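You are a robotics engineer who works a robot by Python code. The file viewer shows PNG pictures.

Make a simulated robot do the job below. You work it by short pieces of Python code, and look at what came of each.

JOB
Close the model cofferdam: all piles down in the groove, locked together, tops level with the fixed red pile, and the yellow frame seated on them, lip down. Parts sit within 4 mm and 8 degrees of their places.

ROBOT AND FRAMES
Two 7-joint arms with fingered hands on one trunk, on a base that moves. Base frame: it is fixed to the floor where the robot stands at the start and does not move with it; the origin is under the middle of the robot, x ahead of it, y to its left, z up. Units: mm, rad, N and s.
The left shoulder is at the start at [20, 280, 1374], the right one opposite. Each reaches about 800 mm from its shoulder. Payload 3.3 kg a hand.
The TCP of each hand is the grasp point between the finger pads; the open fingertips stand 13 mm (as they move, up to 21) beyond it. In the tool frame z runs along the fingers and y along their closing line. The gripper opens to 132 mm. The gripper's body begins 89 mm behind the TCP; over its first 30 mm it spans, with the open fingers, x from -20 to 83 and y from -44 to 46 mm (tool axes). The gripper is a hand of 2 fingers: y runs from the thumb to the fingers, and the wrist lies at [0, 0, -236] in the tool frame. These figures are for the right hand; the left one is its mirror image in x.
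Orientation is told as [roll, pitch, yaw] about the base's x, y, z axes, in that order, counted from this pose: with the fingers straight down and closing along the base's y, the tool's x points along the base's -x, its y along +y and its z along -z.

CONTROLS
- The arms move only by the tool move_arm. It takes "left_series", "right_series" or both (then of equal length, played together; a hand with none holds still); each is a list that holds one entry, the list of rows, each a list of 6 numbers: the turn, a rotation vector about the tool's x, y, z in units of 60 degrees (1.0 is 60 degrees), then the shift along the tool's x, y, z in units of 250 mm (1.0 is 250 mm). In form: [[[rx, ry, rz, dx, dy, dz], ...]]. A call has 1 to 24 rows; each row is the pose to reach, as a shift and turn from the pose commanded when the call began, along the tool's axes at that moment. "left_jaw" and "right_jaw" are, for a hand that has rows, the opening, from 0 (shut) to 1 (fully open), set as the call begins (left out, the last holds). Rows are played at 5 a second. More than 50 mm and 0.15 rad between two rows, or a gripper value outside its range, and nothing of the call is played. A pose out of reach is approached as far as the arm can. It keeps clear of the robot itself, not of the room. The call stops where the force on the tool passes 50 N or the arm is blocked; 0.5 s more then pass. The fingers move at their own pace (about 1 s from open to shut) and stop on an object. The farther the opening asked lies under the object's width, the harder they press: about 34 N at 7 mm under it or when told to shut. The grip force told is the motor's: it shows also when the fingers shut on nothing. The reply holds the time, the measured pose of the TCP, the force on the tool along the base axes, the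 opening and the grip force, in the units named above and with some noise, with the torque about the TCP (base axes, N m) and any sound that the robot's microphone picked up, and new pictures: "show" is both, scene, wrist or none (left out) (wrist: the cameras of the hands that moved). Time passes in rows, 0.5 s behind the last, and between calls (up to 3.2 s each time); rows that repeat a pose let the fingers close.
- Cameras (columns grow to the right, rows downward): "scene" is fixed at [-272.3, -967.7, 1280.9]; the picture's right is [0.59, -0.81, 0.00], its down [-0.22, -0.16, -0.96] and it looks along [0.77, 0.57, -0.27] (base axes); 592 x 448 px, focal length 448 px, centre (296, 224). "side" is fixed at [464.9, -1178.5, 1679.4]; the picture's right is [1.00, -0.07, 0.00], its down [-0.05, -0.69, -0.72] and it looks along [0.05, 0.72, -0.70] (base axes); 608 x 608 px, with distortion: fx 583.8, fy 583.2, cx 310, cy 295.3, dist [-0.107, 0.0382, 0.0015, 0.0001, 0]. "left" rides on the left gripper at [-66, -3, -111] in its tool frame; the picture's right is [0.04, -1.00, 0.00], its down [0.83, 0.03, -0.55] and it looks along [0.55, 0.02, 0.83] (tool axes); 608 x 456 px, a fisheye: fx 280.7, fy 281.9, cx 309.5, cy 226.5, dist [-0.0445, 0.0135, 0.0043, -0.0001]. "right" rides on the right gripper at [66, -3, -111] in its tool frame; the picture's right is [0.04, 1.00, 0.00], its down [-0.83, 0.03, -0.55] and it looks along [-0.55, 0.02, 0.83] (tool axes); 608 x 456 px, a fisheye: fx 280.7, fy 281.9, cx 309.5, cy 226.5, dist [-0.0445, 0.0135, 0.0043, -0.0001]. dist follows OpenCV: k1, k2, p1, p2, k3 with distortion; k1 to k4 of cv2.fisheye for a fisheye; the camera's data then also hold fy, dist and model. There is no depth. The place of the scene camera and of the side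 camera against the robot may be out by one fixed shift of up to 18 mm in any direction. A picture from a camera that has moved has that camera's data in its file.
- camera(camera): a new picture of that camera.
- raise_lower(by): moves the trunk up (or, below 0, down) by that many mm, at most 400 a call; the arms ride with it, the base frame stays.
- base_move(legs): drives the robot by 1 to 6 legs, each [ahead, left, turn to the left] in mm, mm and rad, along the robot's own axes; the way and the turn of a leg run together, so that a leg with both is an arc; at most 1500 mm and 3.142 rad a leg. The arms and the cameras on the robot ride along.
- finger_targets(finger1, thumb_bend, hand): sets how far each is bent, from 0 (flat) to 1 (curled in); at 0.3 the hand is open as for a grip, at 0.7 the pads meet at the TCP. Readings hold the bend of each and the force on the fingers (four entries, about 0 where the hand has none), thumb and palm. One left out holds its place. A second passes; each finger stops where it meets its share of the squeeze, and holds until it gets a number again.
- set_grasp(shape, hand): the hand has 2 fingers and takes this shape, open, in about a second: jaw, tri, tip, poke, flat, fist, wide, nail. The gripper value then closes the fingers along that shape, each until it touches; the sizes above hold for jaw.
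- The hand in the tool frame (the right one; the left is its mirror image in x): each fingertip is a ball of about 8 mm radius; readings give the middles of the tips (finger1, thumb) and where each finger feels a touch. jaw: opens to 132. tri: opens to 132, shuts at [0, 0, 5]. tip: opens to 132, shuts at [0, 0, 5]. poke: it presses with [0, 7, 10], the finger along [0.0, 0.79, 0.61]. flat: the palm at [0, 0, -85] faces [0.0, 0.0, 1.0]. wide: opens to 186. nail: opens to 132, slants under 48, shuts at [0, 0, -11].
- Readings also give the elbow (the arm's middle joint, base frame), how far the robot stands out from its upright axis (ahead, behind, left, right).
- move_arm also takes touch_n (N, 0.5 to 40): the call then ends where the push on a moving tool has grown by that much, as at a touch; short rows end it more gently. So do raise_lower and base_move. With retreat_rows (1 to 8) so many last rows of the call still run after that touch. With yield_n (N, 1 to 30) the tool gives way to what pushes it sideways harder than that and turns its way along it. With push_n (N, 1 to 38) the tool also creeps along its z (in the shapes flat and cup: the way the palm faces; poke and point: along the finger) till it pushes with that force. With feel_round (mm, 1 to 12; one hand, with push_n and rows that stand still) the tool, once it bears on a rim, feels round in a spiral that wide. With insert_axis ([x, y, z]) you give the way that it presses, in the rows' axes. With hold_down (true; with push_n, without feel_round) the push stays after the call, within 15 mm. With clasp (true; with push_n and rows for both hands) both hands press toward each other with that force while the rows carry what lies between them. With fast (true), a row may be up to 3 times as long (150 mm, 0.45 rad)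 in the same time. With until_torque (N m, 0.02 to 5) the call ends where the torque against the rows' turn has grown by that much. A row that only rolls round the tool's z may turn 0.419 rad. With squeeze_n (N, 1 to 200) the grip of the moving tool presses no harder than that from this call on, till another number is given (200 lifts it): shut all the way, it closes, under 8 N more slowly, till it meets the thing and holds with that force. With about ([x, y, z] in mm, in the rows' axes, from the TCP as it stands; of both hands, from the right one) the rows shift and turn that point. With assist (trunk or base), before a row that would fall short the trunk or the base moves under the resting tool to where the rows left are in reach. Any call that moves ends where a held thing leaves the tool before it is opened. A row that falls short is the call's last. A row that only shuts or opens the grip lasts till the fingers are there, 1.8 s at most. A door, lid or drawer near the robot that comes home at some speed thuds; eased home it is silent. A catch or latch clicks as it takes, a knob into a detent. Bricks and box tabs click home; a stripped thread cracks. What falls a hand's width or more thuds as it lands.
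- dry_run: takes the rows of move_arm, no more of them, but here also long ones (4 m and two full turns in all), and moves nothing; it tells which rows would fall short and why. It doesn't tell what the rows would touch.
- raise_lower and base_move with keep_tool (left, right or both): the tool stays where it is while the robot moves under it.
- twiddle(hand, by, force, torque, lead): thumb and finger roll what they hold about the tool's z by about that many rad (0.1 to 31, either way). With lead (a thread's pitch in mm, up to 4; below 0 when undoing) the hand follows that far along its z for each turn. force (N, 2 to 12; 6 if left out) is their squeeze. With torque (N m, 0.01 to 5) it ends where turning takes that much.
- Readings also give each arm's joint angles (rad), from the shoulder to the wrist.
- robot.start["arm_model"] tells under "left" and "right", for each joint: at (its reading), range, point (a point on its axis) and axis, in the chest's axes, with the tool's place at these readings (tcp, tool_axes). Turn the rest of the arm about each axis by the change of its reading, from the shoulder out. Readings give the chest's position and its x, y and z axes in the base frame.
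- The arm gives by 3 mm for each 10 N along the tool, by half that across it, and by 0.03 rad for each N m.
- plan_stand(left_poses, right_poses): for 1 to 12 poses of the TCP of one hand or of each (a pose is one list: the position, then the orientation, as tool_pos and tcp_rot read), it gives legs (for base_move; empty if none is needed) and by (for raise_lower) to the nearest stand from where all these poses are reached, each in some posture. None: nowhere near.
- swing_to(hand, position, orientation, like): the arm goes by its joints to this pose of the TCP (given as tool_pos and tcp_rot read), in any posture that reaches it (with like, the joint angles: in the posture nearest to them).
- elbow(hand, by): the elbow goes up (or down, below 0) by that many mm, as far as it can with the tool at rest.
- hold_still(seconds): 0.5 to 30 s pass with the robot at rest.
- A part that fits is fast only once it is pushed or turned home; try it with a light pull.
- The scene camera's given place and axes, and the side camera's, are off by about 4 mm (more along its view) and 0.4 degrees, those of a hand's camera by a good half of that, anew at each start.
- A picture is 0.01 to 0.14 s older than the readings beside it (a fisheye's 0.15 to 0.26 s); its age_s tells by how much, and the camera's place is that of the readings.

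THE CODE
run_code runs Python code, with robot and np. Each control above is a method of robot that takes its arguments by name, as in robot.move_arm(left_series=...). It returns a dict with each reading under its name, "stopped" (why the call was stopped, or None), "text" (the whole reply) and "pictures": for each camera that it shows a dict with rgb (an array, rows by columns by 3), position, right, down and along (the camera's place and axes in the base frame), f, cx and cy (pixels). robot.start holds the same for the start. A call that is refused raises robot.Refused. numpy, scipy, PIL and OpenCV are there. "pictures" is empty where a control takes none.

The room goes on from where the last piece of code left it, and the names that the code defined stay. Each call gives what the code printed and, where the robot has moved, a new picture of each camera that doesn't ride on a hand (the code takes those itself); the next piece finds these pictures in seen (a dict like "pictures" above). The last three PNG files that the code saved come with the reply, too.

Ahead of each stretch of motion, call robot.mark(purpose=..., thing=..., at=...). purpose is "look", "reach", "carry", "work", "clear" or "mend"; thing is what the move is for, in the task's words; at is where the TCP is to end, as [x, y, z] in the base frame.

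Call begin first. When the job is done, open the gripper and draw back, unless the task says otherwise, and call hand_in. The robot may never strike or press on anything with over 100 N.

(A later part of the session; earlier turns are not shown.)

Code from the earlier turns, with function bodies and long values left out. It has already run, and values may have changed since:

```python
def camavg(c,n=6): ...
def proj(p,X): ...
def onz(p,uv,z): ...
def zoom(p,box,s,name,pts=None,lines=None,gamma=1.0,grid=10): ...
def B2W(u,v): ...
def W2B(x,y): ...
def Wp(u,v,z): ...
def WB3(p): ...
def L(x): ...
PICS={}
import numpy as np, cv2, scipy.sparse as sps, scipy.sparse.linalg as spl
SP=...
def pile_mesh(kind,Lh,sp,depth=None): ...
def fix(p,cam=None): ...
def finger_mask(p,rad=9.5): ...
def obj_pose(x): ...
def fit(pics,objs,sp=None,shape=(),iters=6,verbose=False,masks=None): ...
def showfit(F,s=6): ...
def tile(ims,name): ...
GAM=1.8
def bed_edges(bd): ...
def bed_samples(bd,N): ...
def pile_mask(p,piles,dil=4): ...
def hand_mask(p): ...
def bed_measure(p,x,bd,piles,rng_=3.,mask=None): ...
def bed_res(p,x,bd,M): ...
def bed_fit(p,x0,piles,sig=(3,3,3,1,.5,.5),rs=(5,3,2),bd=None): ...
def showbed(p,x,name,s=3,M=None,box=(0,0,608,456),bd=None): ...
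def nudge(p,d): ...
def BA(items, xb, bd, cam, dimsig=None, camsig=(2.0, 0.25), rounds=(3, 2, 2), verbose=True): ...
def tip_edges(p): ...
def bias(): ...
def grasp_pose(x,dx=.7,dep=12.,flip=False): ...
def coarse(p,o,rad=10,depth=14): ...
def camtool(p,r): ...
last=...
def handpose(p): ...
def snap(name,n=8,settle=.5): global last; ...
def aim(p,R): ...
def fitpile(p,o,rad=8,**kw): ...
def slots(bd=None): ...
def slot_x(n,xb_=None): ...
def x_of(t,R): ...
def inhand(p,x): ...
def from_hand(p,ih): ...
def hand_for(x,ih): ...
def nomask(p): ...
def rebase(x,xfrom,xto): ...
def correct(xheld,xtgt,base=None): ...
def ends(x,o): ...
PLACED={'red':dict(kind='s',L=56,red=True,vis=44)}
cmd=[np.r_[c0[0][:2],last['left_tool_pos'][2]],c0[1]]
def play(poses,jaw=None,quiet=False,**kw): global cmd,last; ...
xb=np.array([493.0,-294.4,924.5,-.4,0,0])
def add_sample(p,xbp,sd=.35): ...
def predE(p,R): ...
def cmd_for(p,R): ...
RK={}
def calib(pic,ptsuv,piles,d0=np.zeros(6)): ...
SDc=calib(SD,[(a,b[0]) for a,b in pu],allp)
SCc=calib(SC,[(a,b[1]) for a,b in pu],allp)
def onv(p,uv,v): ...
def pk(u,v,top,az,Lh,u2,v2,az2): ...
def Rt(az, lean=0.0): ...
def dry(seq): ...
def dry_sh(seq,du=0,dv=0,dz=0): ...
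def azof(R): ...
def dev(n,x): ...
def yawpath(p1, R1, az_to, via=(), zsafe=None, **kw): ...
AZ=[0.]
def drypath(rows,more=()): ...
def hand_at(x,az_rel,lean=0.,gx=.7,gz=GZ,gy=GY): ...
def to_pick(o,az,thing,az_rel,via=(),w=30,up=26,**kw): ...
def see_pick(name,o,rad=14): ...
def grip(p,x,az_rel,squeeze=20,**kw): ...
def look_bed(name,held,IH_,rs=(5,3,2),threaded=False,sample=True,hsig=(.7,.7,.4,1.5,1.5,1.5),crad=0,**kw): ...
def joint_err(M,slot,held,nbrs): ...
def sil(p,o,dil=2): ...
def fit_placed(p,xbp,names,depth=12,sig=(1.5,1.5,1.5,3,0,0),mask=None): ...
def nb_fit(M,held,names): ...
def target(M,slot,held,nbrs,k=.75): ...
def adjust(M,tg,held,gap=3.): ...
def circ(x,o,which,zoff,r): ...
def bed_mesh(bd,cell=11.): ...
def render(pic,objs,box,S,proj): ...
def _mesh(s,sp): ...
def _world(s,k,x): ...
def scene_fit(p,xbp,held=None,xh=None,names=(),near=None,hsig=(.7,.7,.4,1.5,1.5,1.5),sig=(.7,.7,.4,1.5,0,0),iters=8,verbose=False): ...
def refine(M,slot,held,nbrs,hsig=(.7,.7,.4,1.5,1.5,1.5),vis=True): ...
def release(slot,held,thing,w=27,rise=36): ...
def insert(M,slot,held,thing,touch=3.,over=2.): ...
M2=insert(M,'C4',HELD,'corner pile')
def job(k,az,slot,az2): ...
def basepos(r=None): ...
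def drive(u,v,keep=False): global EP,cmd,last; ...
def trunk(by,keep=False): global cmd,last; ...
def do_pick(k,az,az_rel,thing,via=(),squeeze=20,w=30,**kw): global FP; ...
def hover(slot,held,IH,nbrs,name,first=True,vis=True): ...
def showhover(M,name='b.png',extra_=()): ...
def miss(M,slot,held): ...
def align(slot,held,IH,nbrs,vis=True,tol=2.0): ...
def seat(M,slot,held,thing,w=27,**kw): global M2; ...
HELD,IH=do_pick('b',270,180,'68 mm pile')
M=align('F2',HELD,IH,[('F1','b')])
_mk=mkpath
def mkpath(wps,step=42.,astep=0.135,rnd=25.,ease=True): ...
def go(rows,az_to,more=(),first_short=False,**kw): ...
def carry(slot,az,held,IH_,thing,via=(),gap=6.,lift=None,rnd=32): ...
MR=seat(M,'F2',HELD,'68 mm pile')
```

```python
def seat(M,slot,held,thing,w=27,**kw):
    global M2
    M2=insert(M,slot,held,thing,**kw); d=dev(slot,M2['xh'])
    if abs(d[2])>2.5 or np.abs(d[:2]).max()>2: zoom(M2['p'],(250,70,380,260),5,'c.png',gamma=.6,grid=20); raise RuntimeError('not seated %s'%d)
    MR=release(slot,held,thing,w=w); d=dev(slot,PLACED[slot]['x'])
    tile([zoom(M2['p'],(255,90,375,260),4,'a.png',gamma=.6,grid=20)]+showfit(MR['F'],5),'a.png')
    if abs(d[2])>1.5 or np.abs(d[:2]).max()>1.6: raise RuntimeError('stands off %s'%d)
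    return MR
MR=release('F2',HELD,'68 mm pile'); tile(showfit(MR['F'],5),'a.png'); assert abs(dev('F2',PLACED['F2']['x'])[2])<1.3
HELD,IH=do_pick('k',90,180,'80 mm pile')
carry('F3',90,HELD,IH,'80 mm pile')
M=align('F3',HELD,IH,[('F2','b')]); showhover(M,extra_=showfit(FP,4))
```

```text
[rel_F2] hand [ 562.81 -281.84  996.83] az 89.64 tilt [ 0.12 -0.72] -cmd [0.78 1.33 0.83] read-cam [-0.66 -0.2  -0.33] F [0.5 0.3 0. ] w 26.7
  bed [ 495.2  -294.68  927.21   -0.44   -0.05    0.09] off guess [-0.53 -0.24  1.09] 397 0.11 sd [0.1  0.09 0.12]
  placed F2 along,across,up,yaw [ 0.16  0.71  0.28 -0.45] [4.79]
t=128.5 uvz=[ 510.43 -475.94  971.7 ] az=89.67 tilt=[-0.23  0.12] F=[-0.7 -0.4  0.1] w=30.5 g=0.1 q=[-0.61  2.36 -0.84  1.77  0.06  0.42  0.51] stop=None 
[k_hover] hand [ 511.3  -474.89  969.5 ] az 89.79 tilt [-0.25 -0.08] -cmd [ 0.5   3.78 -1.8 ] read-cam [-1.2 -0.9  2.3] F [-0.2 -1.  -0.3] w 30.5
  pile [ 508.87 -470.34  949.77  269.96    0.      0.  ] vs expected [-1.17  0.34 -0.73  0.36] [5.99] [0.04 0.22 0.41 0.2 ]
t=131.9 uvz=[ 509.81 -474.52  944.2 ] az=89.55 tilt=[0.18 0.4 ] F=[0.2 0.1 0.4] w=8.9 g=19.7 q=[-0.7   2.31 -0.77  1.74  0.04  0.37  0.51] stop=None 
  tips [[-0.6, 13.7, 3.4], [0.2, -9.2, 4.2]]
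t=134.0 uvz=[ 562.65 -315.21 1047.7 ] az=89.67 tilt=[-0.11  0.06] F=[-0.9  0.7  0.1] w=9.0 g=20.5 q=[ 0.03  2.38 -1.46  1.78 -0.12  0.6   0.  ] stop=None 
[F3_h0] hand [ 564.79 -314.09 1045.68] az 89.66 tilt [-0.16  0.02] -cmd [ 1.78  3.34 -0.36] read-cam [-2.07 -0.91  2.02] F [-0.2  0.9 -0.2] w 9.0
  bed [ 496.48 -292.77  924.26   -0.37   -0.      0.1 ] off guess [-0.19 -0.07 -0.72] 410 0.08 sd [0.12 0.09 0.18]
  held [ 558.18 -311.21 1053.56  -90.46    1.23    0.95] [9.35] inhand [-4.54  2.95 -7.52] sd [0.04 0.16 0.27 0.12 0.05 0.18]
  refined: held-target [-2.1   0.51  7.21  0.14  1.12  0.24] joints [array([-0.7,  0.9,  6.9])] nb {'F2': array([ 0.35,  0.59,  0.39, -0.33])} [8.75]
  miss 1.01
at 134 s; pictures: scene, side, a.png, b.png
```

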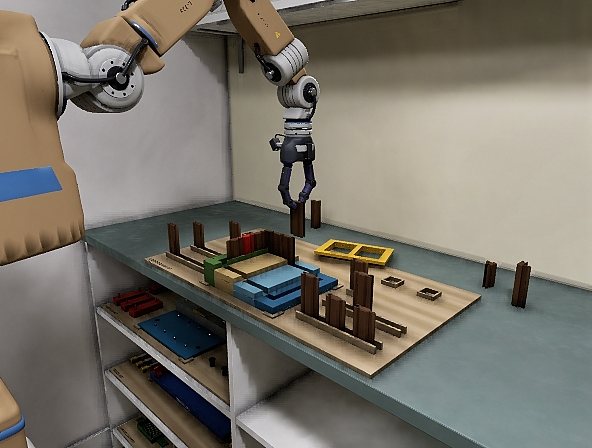

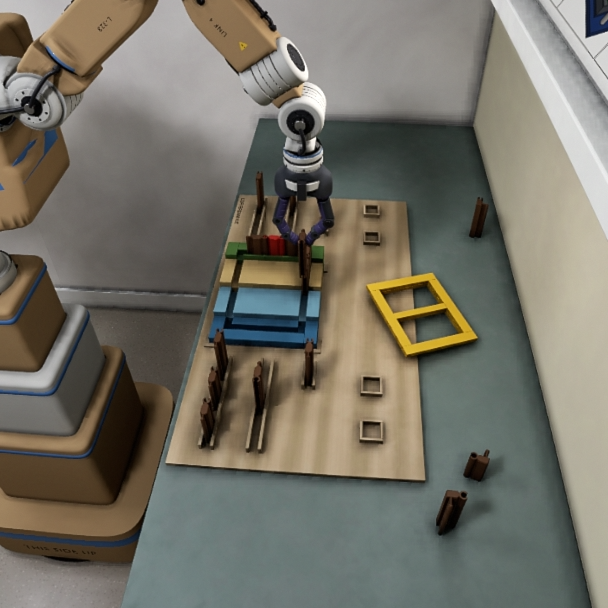

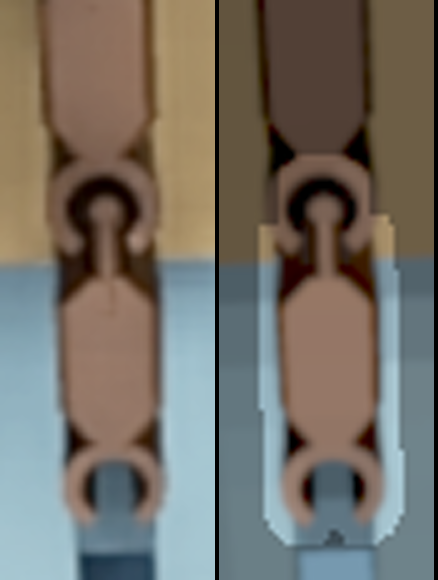

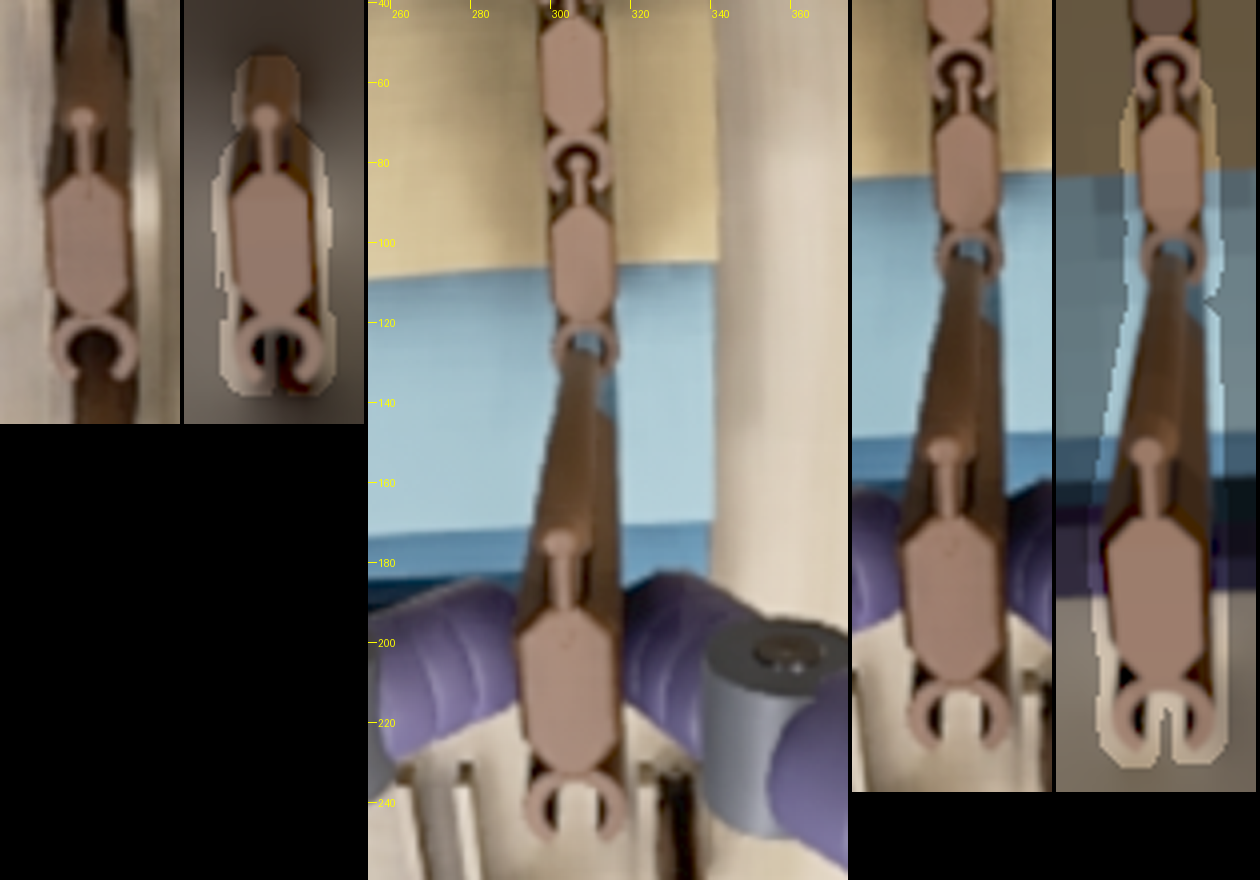

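```python
target.__defaults__=(.55,); M['tg']=target(M,'F3',HELD,[('F2','b')])
MR=seat(M,'F3',HELD,'80 mm pile')
HELD,IH=do_pick('g',270,180,'80 mm pile')
carry('F4',90,HELD,IH,'80 mm pile')
M=align('F4',HELD,IH,[('F3','b')]); showhover(M,extra_=showfit(FP,4))
```

```text
t=140.0 uvz=[ 565.66 -315.78  959.6 ] az=89.61 tilt=[-1.2  -0.11] F=[-0.3  0.1 -0.2] w=9.3 g=20.0 q=[ 0.03  2.12 -1.48  1.69 -0.11  0.45 -0.01] stop=stopped in row 19 (left hand): the force on the tool changed by as much as was as 
  went 86.4 of 87.2 [-0.3, 0.1, -0.2] stopped in row 19 (l
[in_F3] hand [ 567.14 -316.21  958.04] az 89.62 tilt [-1.21 -0.32] -cmd [ 2.28  1.72 -1.56] read-cam [-1.47  0.44  1.56] F [-0.3  0.1 -0.2] w 9.3
  bed [ 496.84 -294.39  923.31   -0.42   -0.08   -0.11] off guess [-0.3  -0.13 -0.21] 312 0.08 sd [0.09 0.06 0.1 ]
  held [ 560.51 -312.28  965.75  -90.31   -0.14   -0.03] [6.8] inhand [-3.93  3.04 -6.64] sd [0.04 0.16 0.29 0.15 0.   0.  ]
  seated dev [ 0.69  0.65 -0.45  0.09]
[rel_F3] hand [ 565.92 -316.98  993.64] az 89.59 tilt [-1.25 -0.31] -cmd [ 1.07  0.96 -1.96] read-cam [-1.3   0.74  1.16] F [-0.3  0.4 -0.5] w 28.6
  bed [ 495.43 -295.19  926.02   -0.49   -0.07    0.11] off guess [-0.51 -0.09  2.97] 349 0.08 sd [0.1  0.07 0.12]
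  placed F3 along,across,up,yaw [ 0.87  0.26 -0.63 -0.  ] [4.54]
t=147.3 uvz=[582.48 -61.38 970.2 ] az=-90.36 tilt=[-0.23 -0.51] F=[ 0.2 -0.4  0.4] w=31.4 g=0.2 q=[ 1.1   2.35 -2.22  1.19 -0.68  0.65  2.17] stop=None 
[g_hover] hand [582.4  -59.6  970.63] az -90.17 tilt [-0.04 -0.24] -cmd [-0.63  3.41 -0.47] read-cam [ 0.16 -1.67 -0.23] F [-0.7 -0.4  0.1] w 31.4
  pile [575.92 -55.13 951.55  86.63  -0.    -0.  ] vs expected [-7.75  8.69 -0.1  -3.12] [10.91] [0.08 0.37 0.62 0.36]
t=151.8 uvz=[575.59 -52.28 944.6 ] az=-93.45 tilt=[0.06 0.05] F=[ 1.1  0.4 -0.3] w=9.4 g=20.3 q=[ 1.16  2.34 -2.33  1.2  -0.6   0.61  2.15] stop=None 
  tips [[0.3, 15.4, 3.4], [0.5, -6.3, 4.1]]
t=157.8 uvz=[ 564.58 -349.89 1045.  ] az=89.38 tilt=[-0.11  0.29] F=[ 0.2  0.2 -0.4] w=9.5 g=19.5 q=[-0.09  2.37 -1.35  1.77 -0.08  0.6   0.1 ] stop=None 
[F4_h0] hand [ 565.17 -348.21 1044.91] az 89.50 tilt [-0.14 -0.  ] -cmd [ 2.42  2.87 -0.54] read-cam [-0.49 -1.67  0.09] F [-0.3  0.4  0.4] w 9.5
  bed [ 496.49 -293.95  925.33   -0.31   -0.19    0.05] off guess [-0.79 -0.57  1.13] 447 0.09 sd [0.13 0.08 0.19]
  held [ 556.65 -340.07 1049.77  -89.18   -1.38    0.57] [8.26] inhand [-9.06  4.95 -5.77] sd [0.04 0.18 0.3  0.14 0.09 0.3 ]
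  refined: held-target [-3.09  5.89  4.09  1.37 -1.45 -0.02] joints [array([-5.62,  6.19,  4.67])] nb {'F3': array([ 0.94,  0.13, -0.57,  0.39])} [6.13]
[F4_h1] hand [ 566.86 -354.99 1043.39] az 88.51 tilt [1.2  0.06] -cmd [ 1.18  2.12 -2.13] read-cam [-0.14  0.15  0.71] F [-0.7  0.  -0.5] w 9.5
  bed [ 495.52 -294.97  923.94   -0.29   -0.26    0.03] off guess [-0.26 -0.77  0.58] 451 0.10 sd [0.12 0.08 0.18]
  held [ 559.43 -345.1  1050.68  -90.29    0.27    1.03] [11.63] inhand [-9.89  4.84 -7.01] sd [0.03 0.13 0.23 0.12 0.08 0.25]
  refined: held-target [-0.31  0.35  4.34  0.18 -0.29 -0.16] joints [array([-0.86,  0.48,  4.82])] nb {'F3': array([ 0.91,  0.19, -0.53,  0.02])} [9.46]
  miss 0.78
at 160 s; pictures: scene, side, a.png, b.png
```

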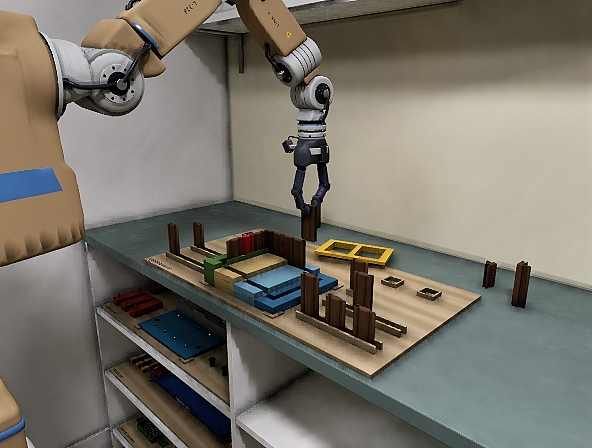

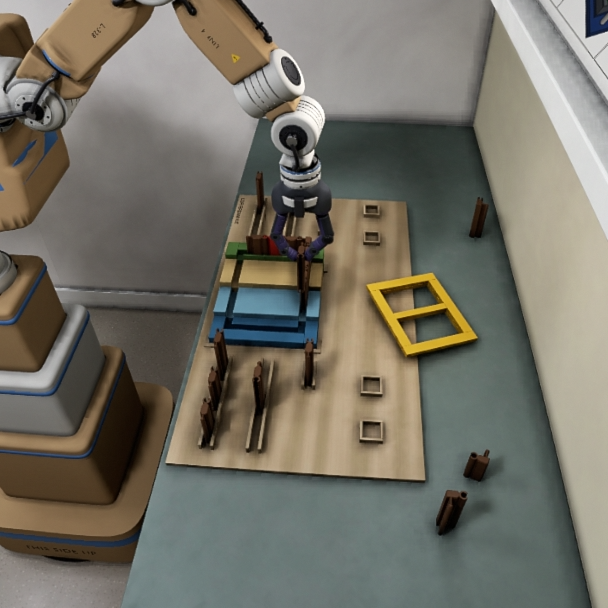

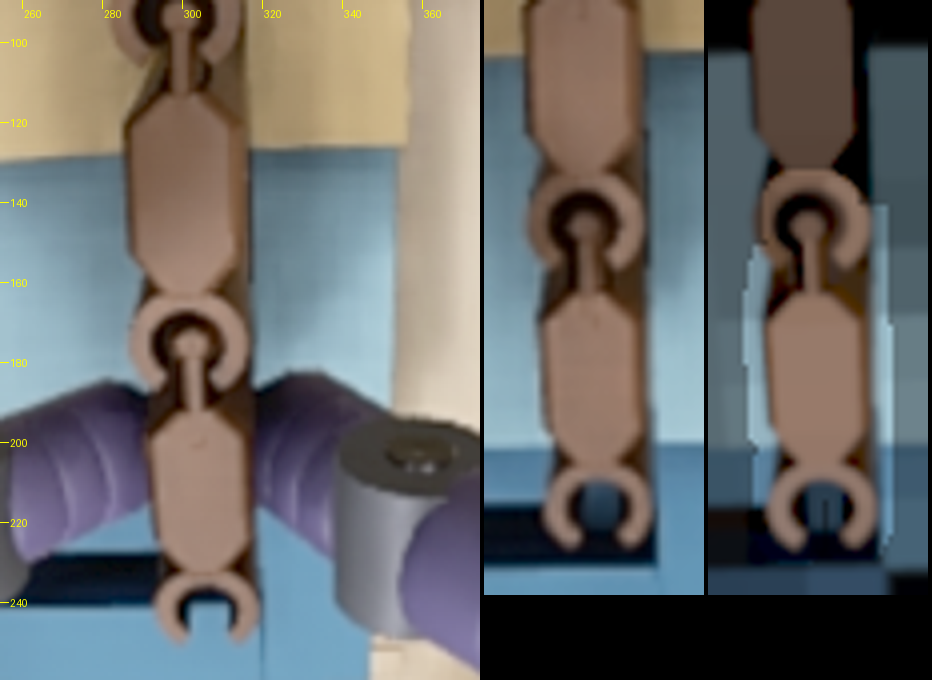

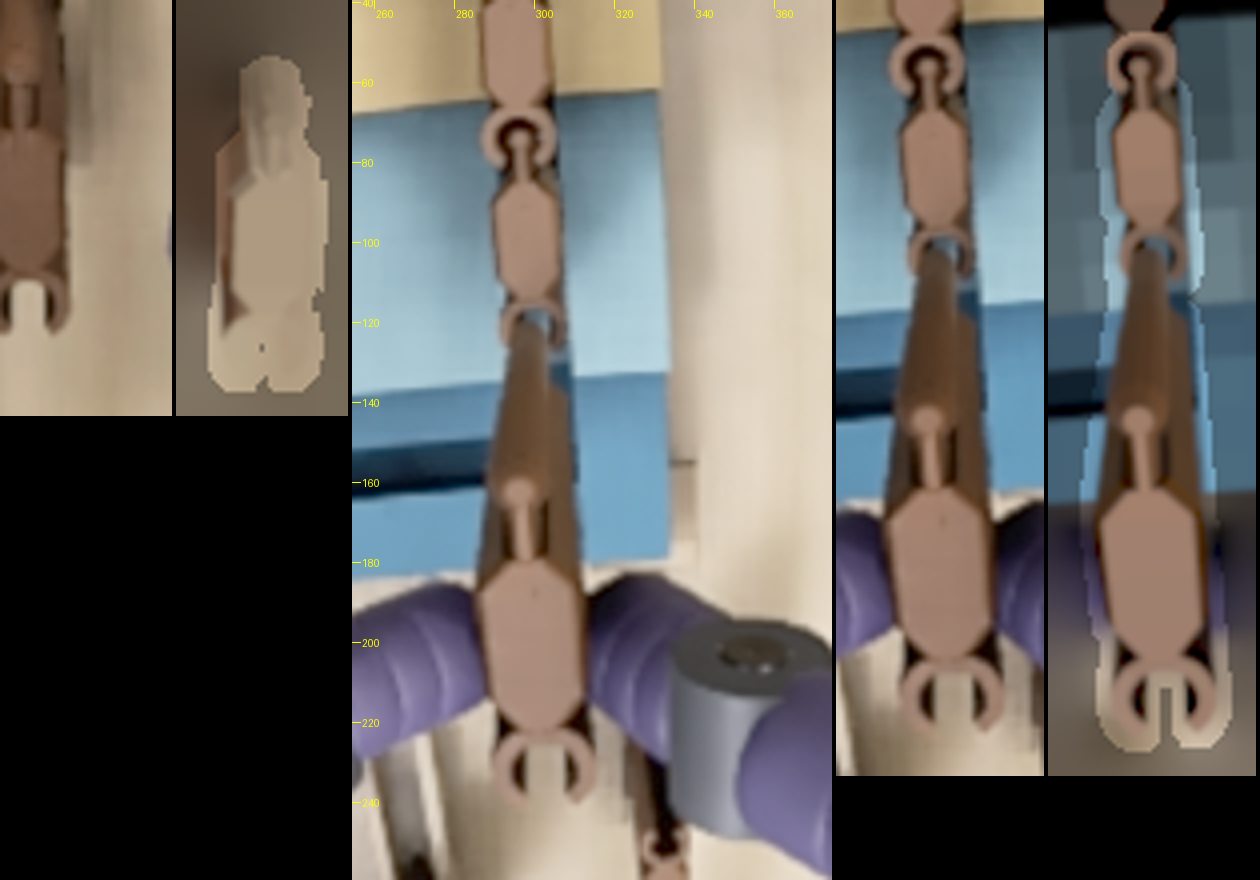

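```python
MR=seat(M,'F4',HELD,'80 mm pile')
def brown(rgb):
    a=rgb.astype(np.float32)+4; b=np.clip((a[...,0]/a[...,1]-1.15)/.1,0,1)*(a[...,2]<a[...,1]*1.12); return np.where(a.max(2)<40,.6,b)
_coarse=coarse
def coarse(p,o,rad=10,depth=14):
    t,R=obj_pose(o['x']); Q,K=pile_mesh(o['kind'],o['L'],SP,depth); top=np.array([k[2]<0 for k in K])
    lab=np.array([1 if k[2]<0 else (3 if (k[0]==2 and 15<=k[1]<29) else 2) for k in K])
    Qw=Q@R.T+t; uv=proj(p,Qw.reshape(-1,3)); box=(int(uv[:,0].min())-5,int(uv[:,1].min())-5,int(uv[:,0].max())+6,int(uv[:,1].max())+6)
    im=render(p,[dict(Q=Qw,lab=lab,top=top,layer=0,up=R[:,2])],box,4,proj)
    lut=np.array([[0,0,0,0,0],[130,96,80,1,1],[70,45,30,1,0],[20,14,10,1,0]],np.float32)
    a=np.dstack([cv2.resize(lut[im][...,i],(box[2]-box[0],box[3]-box[1]),interpolation=cv2.INTER_AREA) for i in range(5)]); m=a[...,3]>.9; T=a[...,:3]; tm=a[...,4]>.8
    ring=(cv2.dilate((a[...,4]>.3).astype(np.uint8),np.ones((7,7),np.uint8))>0)&(a[...,3]<.05)
    I=np.pad(p['rgb'].astype(np.float32),((60,60),(60,60),(0,0)),mode='edge'); Bn=np.pad(brown(p['rgb']),60,mode='edge'); best=[]
    for dy in range(-rad,rad+1):
        for dx in range(-rad,rad+1):
            sl=(slice(box[1]+dy+60,box[3]+dy+60),slice(box[0]+dx+60,box[2]+dx+60)); w=I[sl][m]; g=np.clip((w*T[m]).sum()/(T[m]**2).sum(),.7,1.35)
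            best.append((np.minimum(np.linalg.norm(w/g-T[m],axis=1),70).mean()+45*(1-Bn[sl][tm].mean())+25*Bn[sl][ring].mean()+.15*np.hypot(dx,dy),dx,dy))
    e,dx,dy=min(best); c=proj(p,t)[0]; X=onz(p,c+[dx,dy],t[2]); x=np.array(o['x'],float); x[:2]=W2B(*X[:2]); return x,(round(float(e),1),dx,dy)
def topcheck(F,k=0):
    v=F['V'][0]; l=[v.labs[(k,0,i,-1)] for i in (1,2)]; c=255*(np.clip(v.lut[l].mean(0),1,255)/255)**(1/GAM); return c[0]/c[1]
for nm,k in [('g_hover','g'),('b_hover','b'),('k_hover','k'),('c_hover','c'),('e0','e')]:
    p=fix(PICS[nm]); t,R=obj_pose(RK[k]['x']); x0=RK[k]['x'].copy(); x0[:2]=WB3(p['tp']+p['tR']@np.array([-4,1.3,0]))[:2]
    xc,e=coarse(p,dict(RK[k],x=x0),14); x,F=fitpile(p,dict(RK[k],x=xc,sig=[3,3,.7,4,0,0],depth=24),rad=0); print(nm,e,(xc-x0)[:2],(x-x0)[:4],F['rms'],round(float(topcheck(F)),2))
def see_pick(name,o,rad=14,lim=5.,sig=(3,3,.7,4,0,0),depth=24):
    p=fix(snap(name)); e,er=predE(*cmd); x0=np.array(o['x'],float); x0[:3]+=WB3(p['tp']-(cmd[0]+e))
    x,F=fitpile(p,dict(o,x=x0,sig=list(sig),depth=depth),rad=rad,iters=9); print('  pile',x,'vs expected',(x-x0)[:4],F['rms'],F['sd'][0][:4],'hue %.2f'%topcheck(F))
    if np.linalg.norm((x-x0)[:2])>lim or topcheck(F)<1.2: tile([zoom(p,(220,100,400,280),4,'c.png',gamma=.7,grid=20)]+showfit(F),'c.png'); raise RuntimeError('doubtful pile fit')
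    return p,x,F
```

```text
t=164.8 uvz=[ 567.46 -355.74  960.7 ] az=88.01 tilt=[1.91 0.39] F=[ 0.5  0.  -0.1] w=9.9 g=19.8 q=[-0.16  2.15 -1.28  1.72 -0.1   0.39  0.08] stop=stopped in row 19 (left hand): the force on the tool changed by as much as was aske 
  went 84.8 of 84.3 [0.5, 0.0, -0.1] stopped in row 19 (l
[in_F4] hand [ 567.39 -355.29  960.23] az 87.97 tilt [1.89 0.26] -cmd [ 1.41  2.16 -0.47] read-cam [ 0.06 -0.45  0.47] F [ 0.5  0.  -0.1] w 9.9
  bed [ 496.26 -294.7   923.37   -0.33    0.03   -0.09] off guess [ 0.19 -0.64 -2.03] 345 0.09 sd [0.13 0.06 0.14]
  held [ 559.27 -345.01  968.09  -90.89    0.27   -0.23] [6.36] inhand [-9.9   5.   -6.92] sd [0.03 0.15 0.26 0.12 0.   0.  ]
  seated dev [-0.01 -0.36  1.89 -0.49]
[rel_F4] hand [ 566.35 -354.91  996.47] az 88.05 tilt [1.86 0.23] -cmd [ 0.37  2.55 -0.23] read-cam [-0.91 -0.22 -0.07] F [ 0.5 -0.5 -0.1] w 29.7
  bed [ 494.81 -294.55  930.33   -0.25   -0.06    0.1 ] off guess [-0.18 -0.77  4.69] 401 0.09 sd [0.12 0.07 0.15]
  placed F4 along,across,up,yaw [-0.94 -0.97  2.2  -0.23] [5.39]
Traceback (most recent call last):
  File "code66", line 2, in <module>
    MR=seat(M,'F4',HELD,'80 mm pile')
  File "code64", line 8, in seat
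    if abs(d[2])>1.5 or np.abs(d[:2]).max()>1.6: raise RuntimeError('stands off %s'%d)
                                                 ^^^^^^^^^^^^^^^^^^^^^^^^^^^^^^^^^^^^^
RuntimeError: stands off [-0.94 -0.97  2.2  -0.23]
at 167 s; pictures: scene, side, a.png
```

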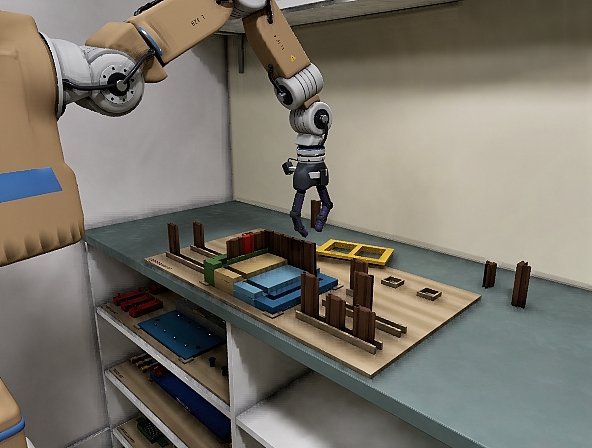

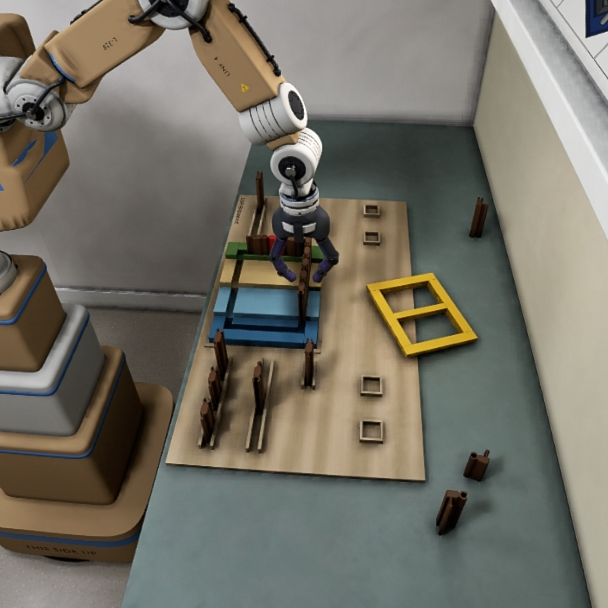

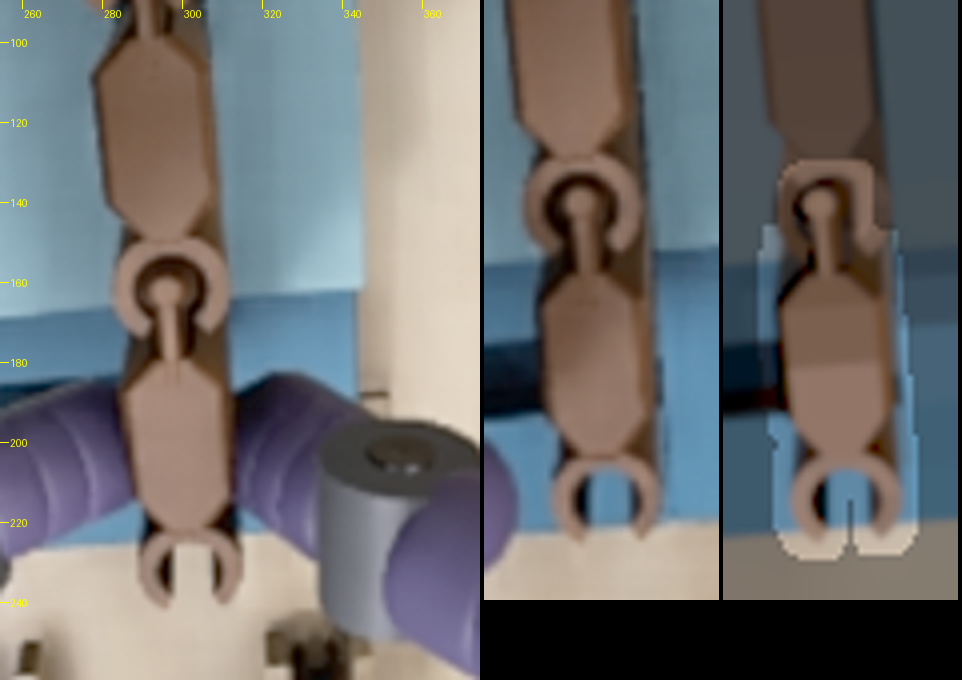

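```python
Mq=look_bed('chk_F4',None,None)
xs,F=scene_fit(Mq['p'],Mq['xbp'],names=['F2','F3','F4'],sig=(1.5,1.5,1.5,3,0,0),iters=12)
for n in xs: x=rebase(xs[n],Mq['xbp'],xb); print(n,dev(n,x))
print([s[:4] for s in F['sd'] if s.any()])
def fixedcam(c,ref,n=10):
    q=dict(ref); q['rgb']=camavg(c,n)['rgb']; return q
S1=fixedcam('scene',SCc); S2=fixedcam('side',SDc)
ring=lambda z:[np.array([Wp(*slot_x(n)[:2],slot_x(n)[2]+z) for n in ['C1','C2','C3','C4','C1']])]
a=zoom(S1,(225,215,335,290),12,'b.png',gamma=.55,lines=ring(0)); tile(showfit(F,5)+[a],'b.png')
```

```text
[chk_F4] hand [ 566.62 -354.99  996.03] az 88.04 tilt [1.79 0.26] -cmd [ 0.64  2.47 -0.67] read-cam [-0.86 -0.19 -0.13] F [0.  0.2 0.2] w 29.7
  bed [ 495.62 -294.5   924.97   -0.27    0.      0.05] off guess [ 0.37 -0.64 -0.24] 407 0.09 sd [0.12 0.07 0.16]
F2 [ 0.51 -0.08  0.32 -1.83]
F3 [ 0.18 -1.13  0.08  0.14]
F4 [-0.88 -1.18  1.85 -0.23]
[array([0.06, 0.1 , 0.67, 0.27]), array([0.09, 0.19, 0.79, 0.32]), array([0.07, 0.27, 0.6 , 0.23])]
at 167 s; pictures: scene, side, b.png
```

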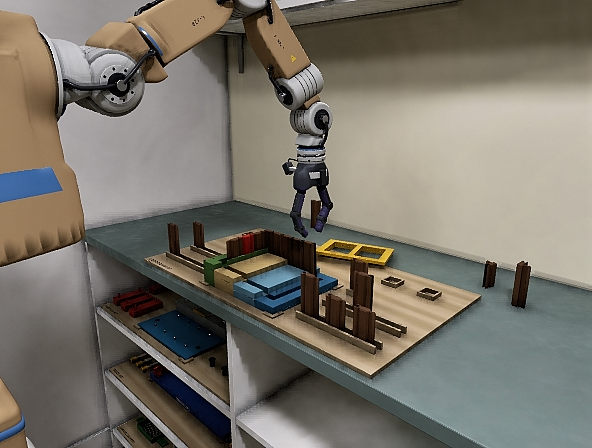

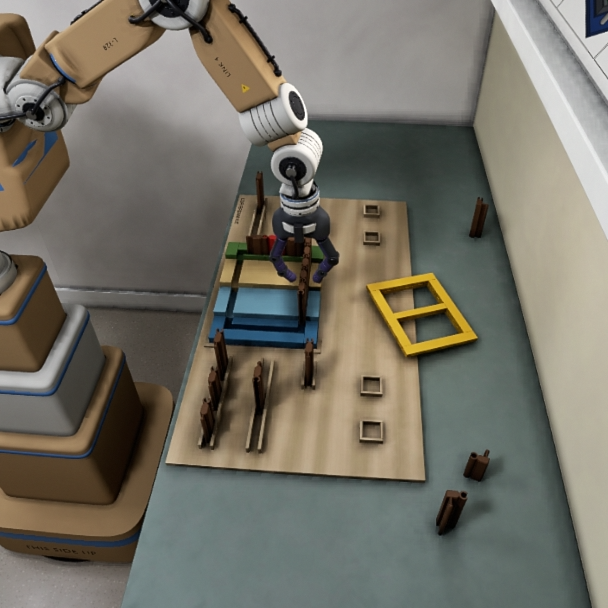

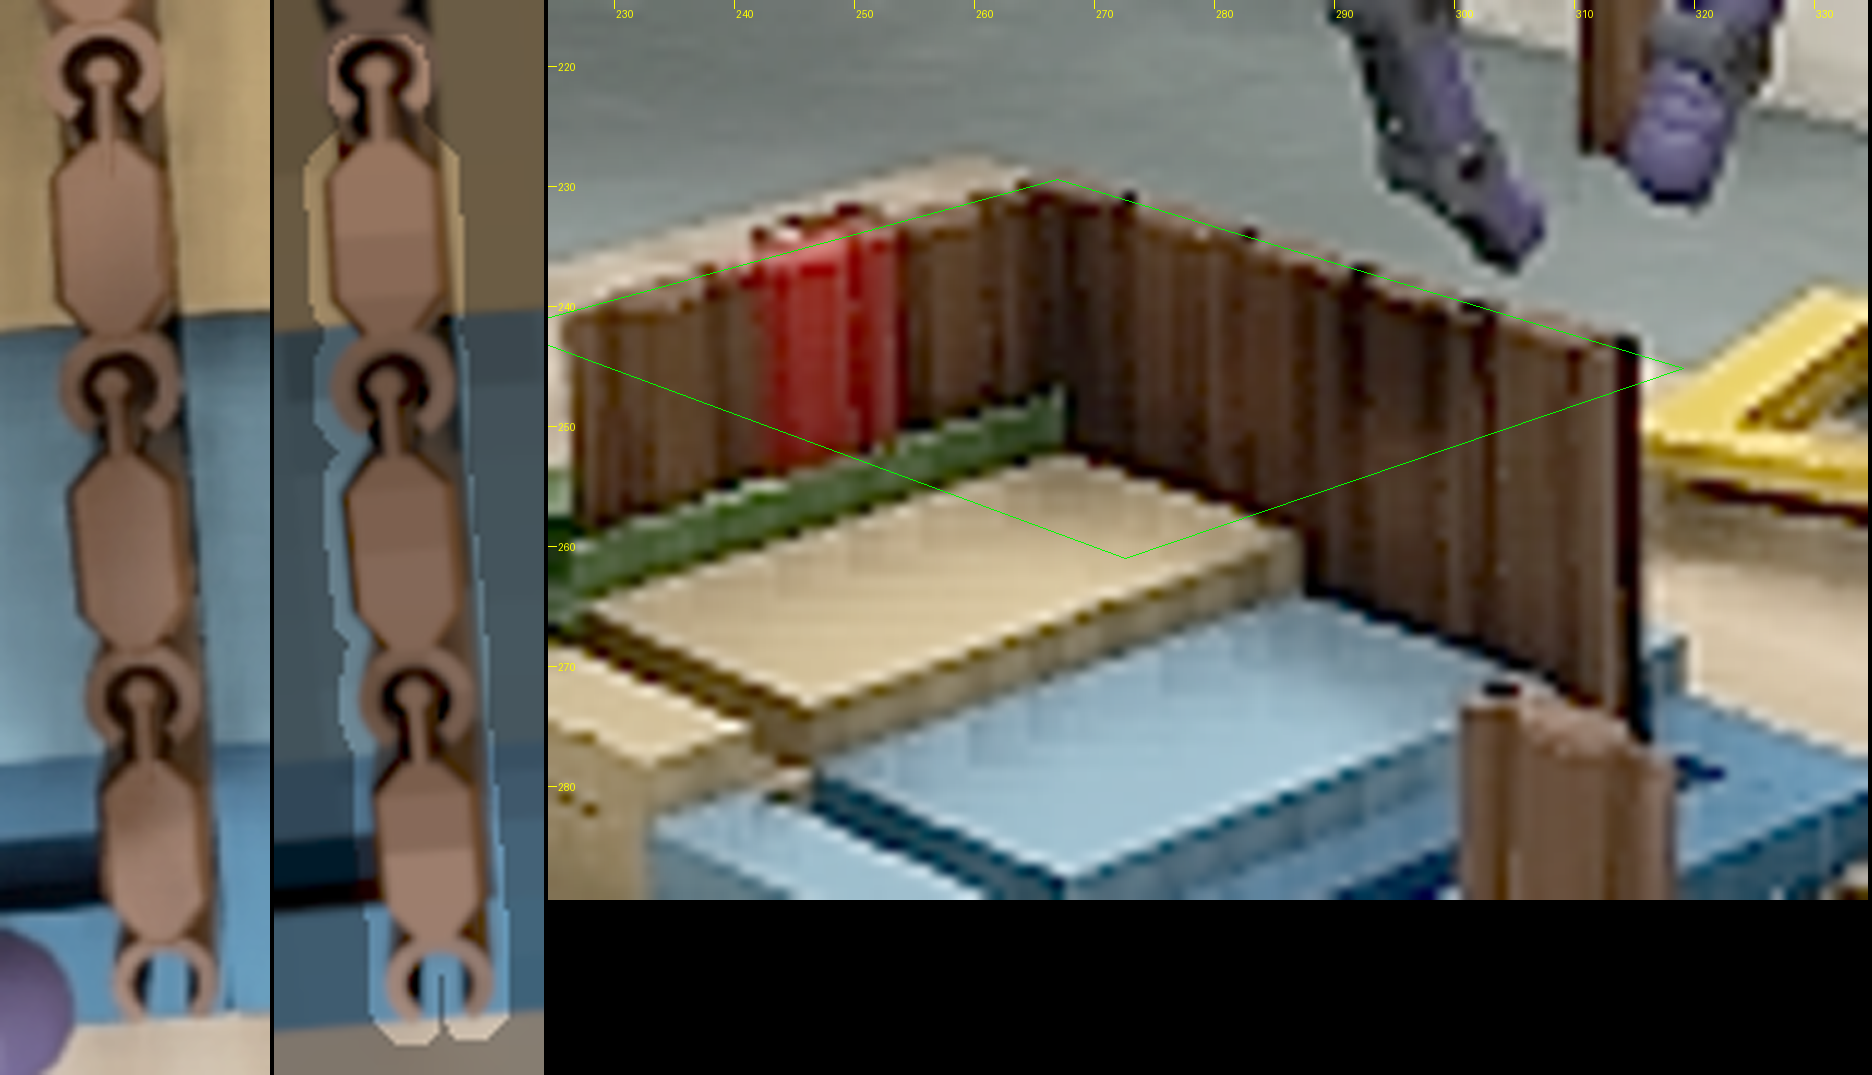

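```python
def to_ref(p,xbp):
    t0,R0_=obj_pose(xbp); t1,R1=obj_pose(xb); D=R1@R0_.T; q=dict(p)
    for k in ('position','tp'):
        if k in p: q[k]=D@(np.array(p[k],float)-t0)+t1
    for k in ('right','down','along'): q[k]=D@np.array(p[k],float)
    if 'tR' in p: q['tR']=D@p['tR']
    return q
def multi(pics,names,sig=(1.5,1.5,2,3,1.5,1.5),masks=None,iters=10):
    objs=[dict(kind='bed',L=0,x=xb,fit=False)]+[dict(kind=o['kind'],L=o['L'],x=np.r_[o['x'][:2],slot_x(n)[2],o['x'][3],0,0],sig=list(sig),placed=True,fit=n in names,name=n) for n,o in PLACED.items()]
    ms=[(finger_mask(p,9) if 'tips' in p else None) for p in pics] if masks is None else masks
    F=fit([nomask(p) if 'tips' in p else p for p in pics],objs,masks=ms,iters=iters); out={}
    for o,x,sd in zip(objs,F['x'],F['sd']):
        if o.get('name') in names: out[o['name']]=x; print(o['name'],dev(o['name'],x),'tilt',x[4:],'sd',sd)
    return out,F
pr=to_ref(Mq['p'],Mq['xbp'])
xs,F=multi([pr,S1],['F1','F2','F3','F4']); print(F['rms'])
print(PLACED['F3']['x'],PLACED['F4']['x'])
a=zoom(S2,(280,235,330,335),10,'b.png',gamma=.55); tile([a]+showfit(F,9)[2:],'b.png')
```

```text
F1 [ 0.36  0.61 -0.06 -0.76] tilt [ 0.59 -0.25] sd [0.29 0.23 0.93 0.97 0.29 0.93]
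F2 [ 0.55 -0.08  0.53 -1.85] tilt [0.41 0.12] sd [0.06 0.11 0.59 0.27 0.69 0.85]
F3 [ 0.02 -1.09  0.92  0.15] tilt [0.44 0.31] sd [0.08 0.18 0.69 0.32 0.54 0.82]
F4 [-0.82 -1.24  1.58 -0.3 ] tilt [ 1.52 -0.47] sd [0.07 0.23 0.55 0.24 0.36 0.63]
[3.81, 15.16]
[ 560.11 -312.46  965.57  -90.4     0.      0.  ] [ 558.67 -344.08  968.4   -90.63    0.      0.  ]
at 167 s; pictures: b.png
```

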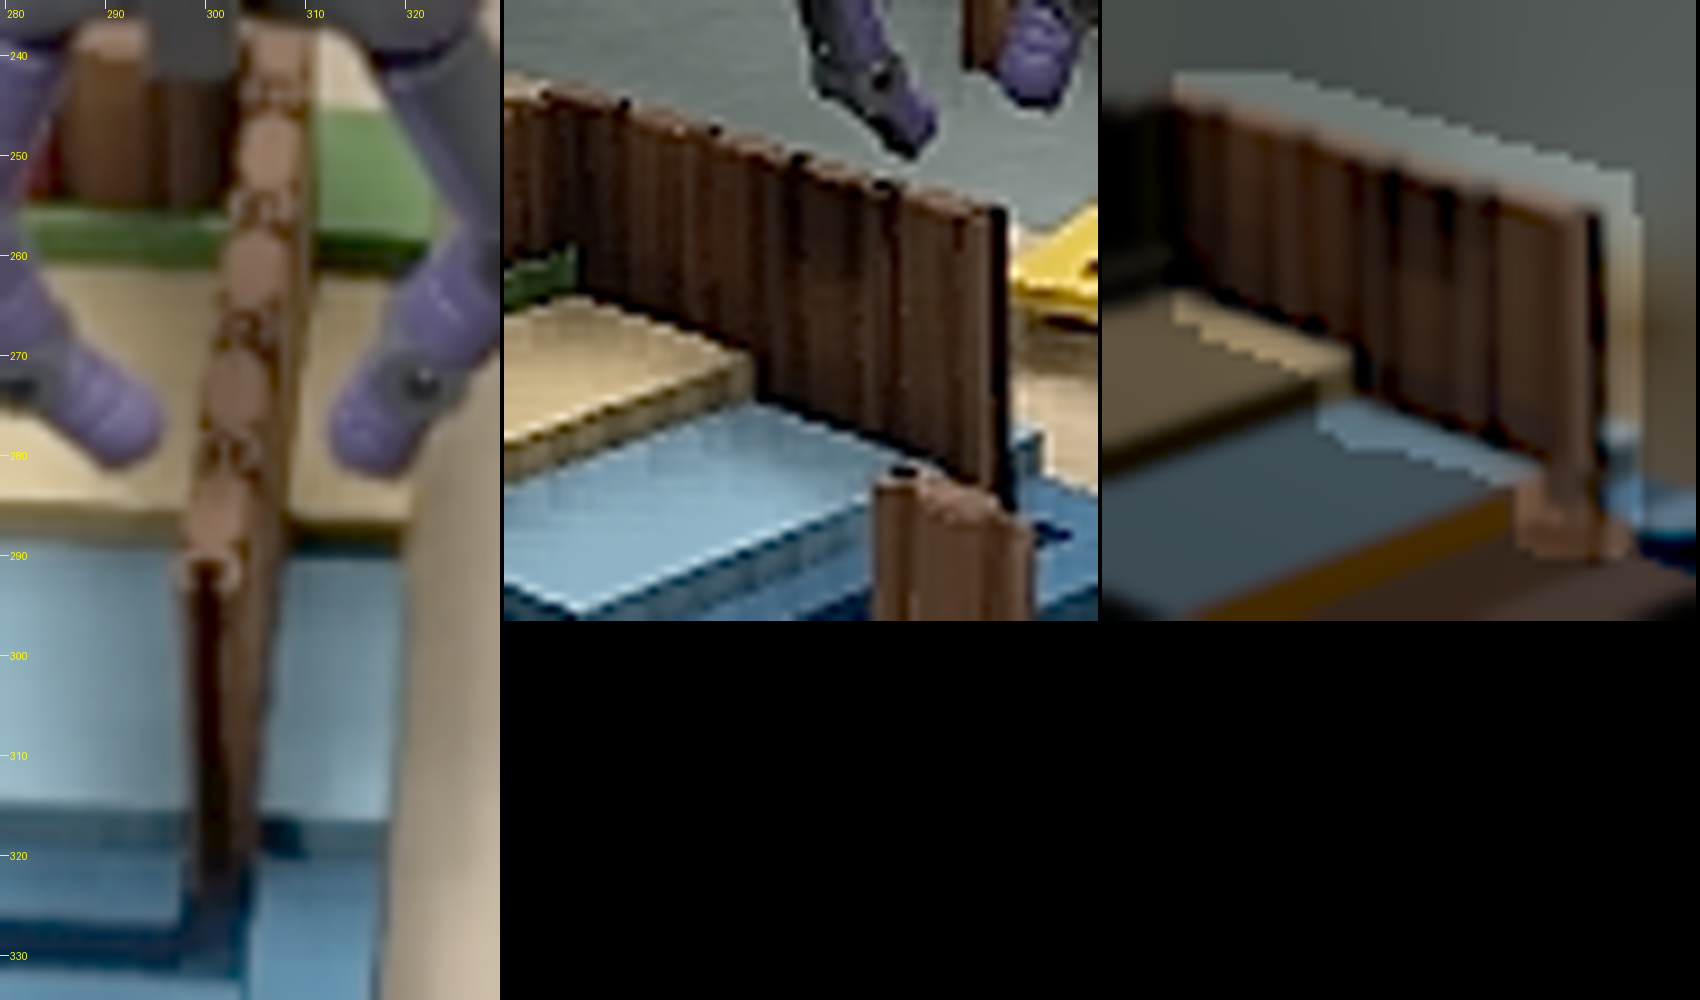

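```python
mk=np.zeros((608,608),bool); mk[:246]=True
xs,F=multi([pr,S2],['F2','F3','F4'],masks=[finger_mask(pr,9),mk],iters=14); print(F['rms'])
xs2,F2_=multi([pr,to_ref(fix(PICS['rel_F4']),np.array([494.81,-294.55,930.33,-.25,-.06,.1])),S2,S1],['F3','F4'],masks=[finger_mask(pr,9),finger_mask(pr,9),mk,None],iters=14)
tile(showfit(F,5)[:2]+showfit(F,9)[2:],'b.png')
```

```text
F2 [ 0.52 -0.09  0.36 -1.84] tilt [0.46 0.11] sd [0.06 0.11 0.65 0.27 0.7  0.87]
F3 [ 0.07 -1.09  0.76  0.12] tilt [0.52 0.43] sd [0.08 0.18 0.8  0.32 0.51 0.79]
F4 [-0.67 -1.26  1.18 -0.25] tilt [ 1.4  -0.99] sd [0.07 0.26 0.64 0.24 0.34 0.72]
[3.82, 2.5]
F3 [ 0.13 -1.06  0.12  0.18] tilt [ 0.31 -0.8 ] sd [0.05 0.11 0.46 0.21 0.33 0.41]
F4 [-0.76 -1.14  1.5  -0.26] tilt [ 1.2  -0.88] sd [0.05 0.18 0.42 0.17 0.26 0.5 ]
at 167 s; pictures: b.png
```

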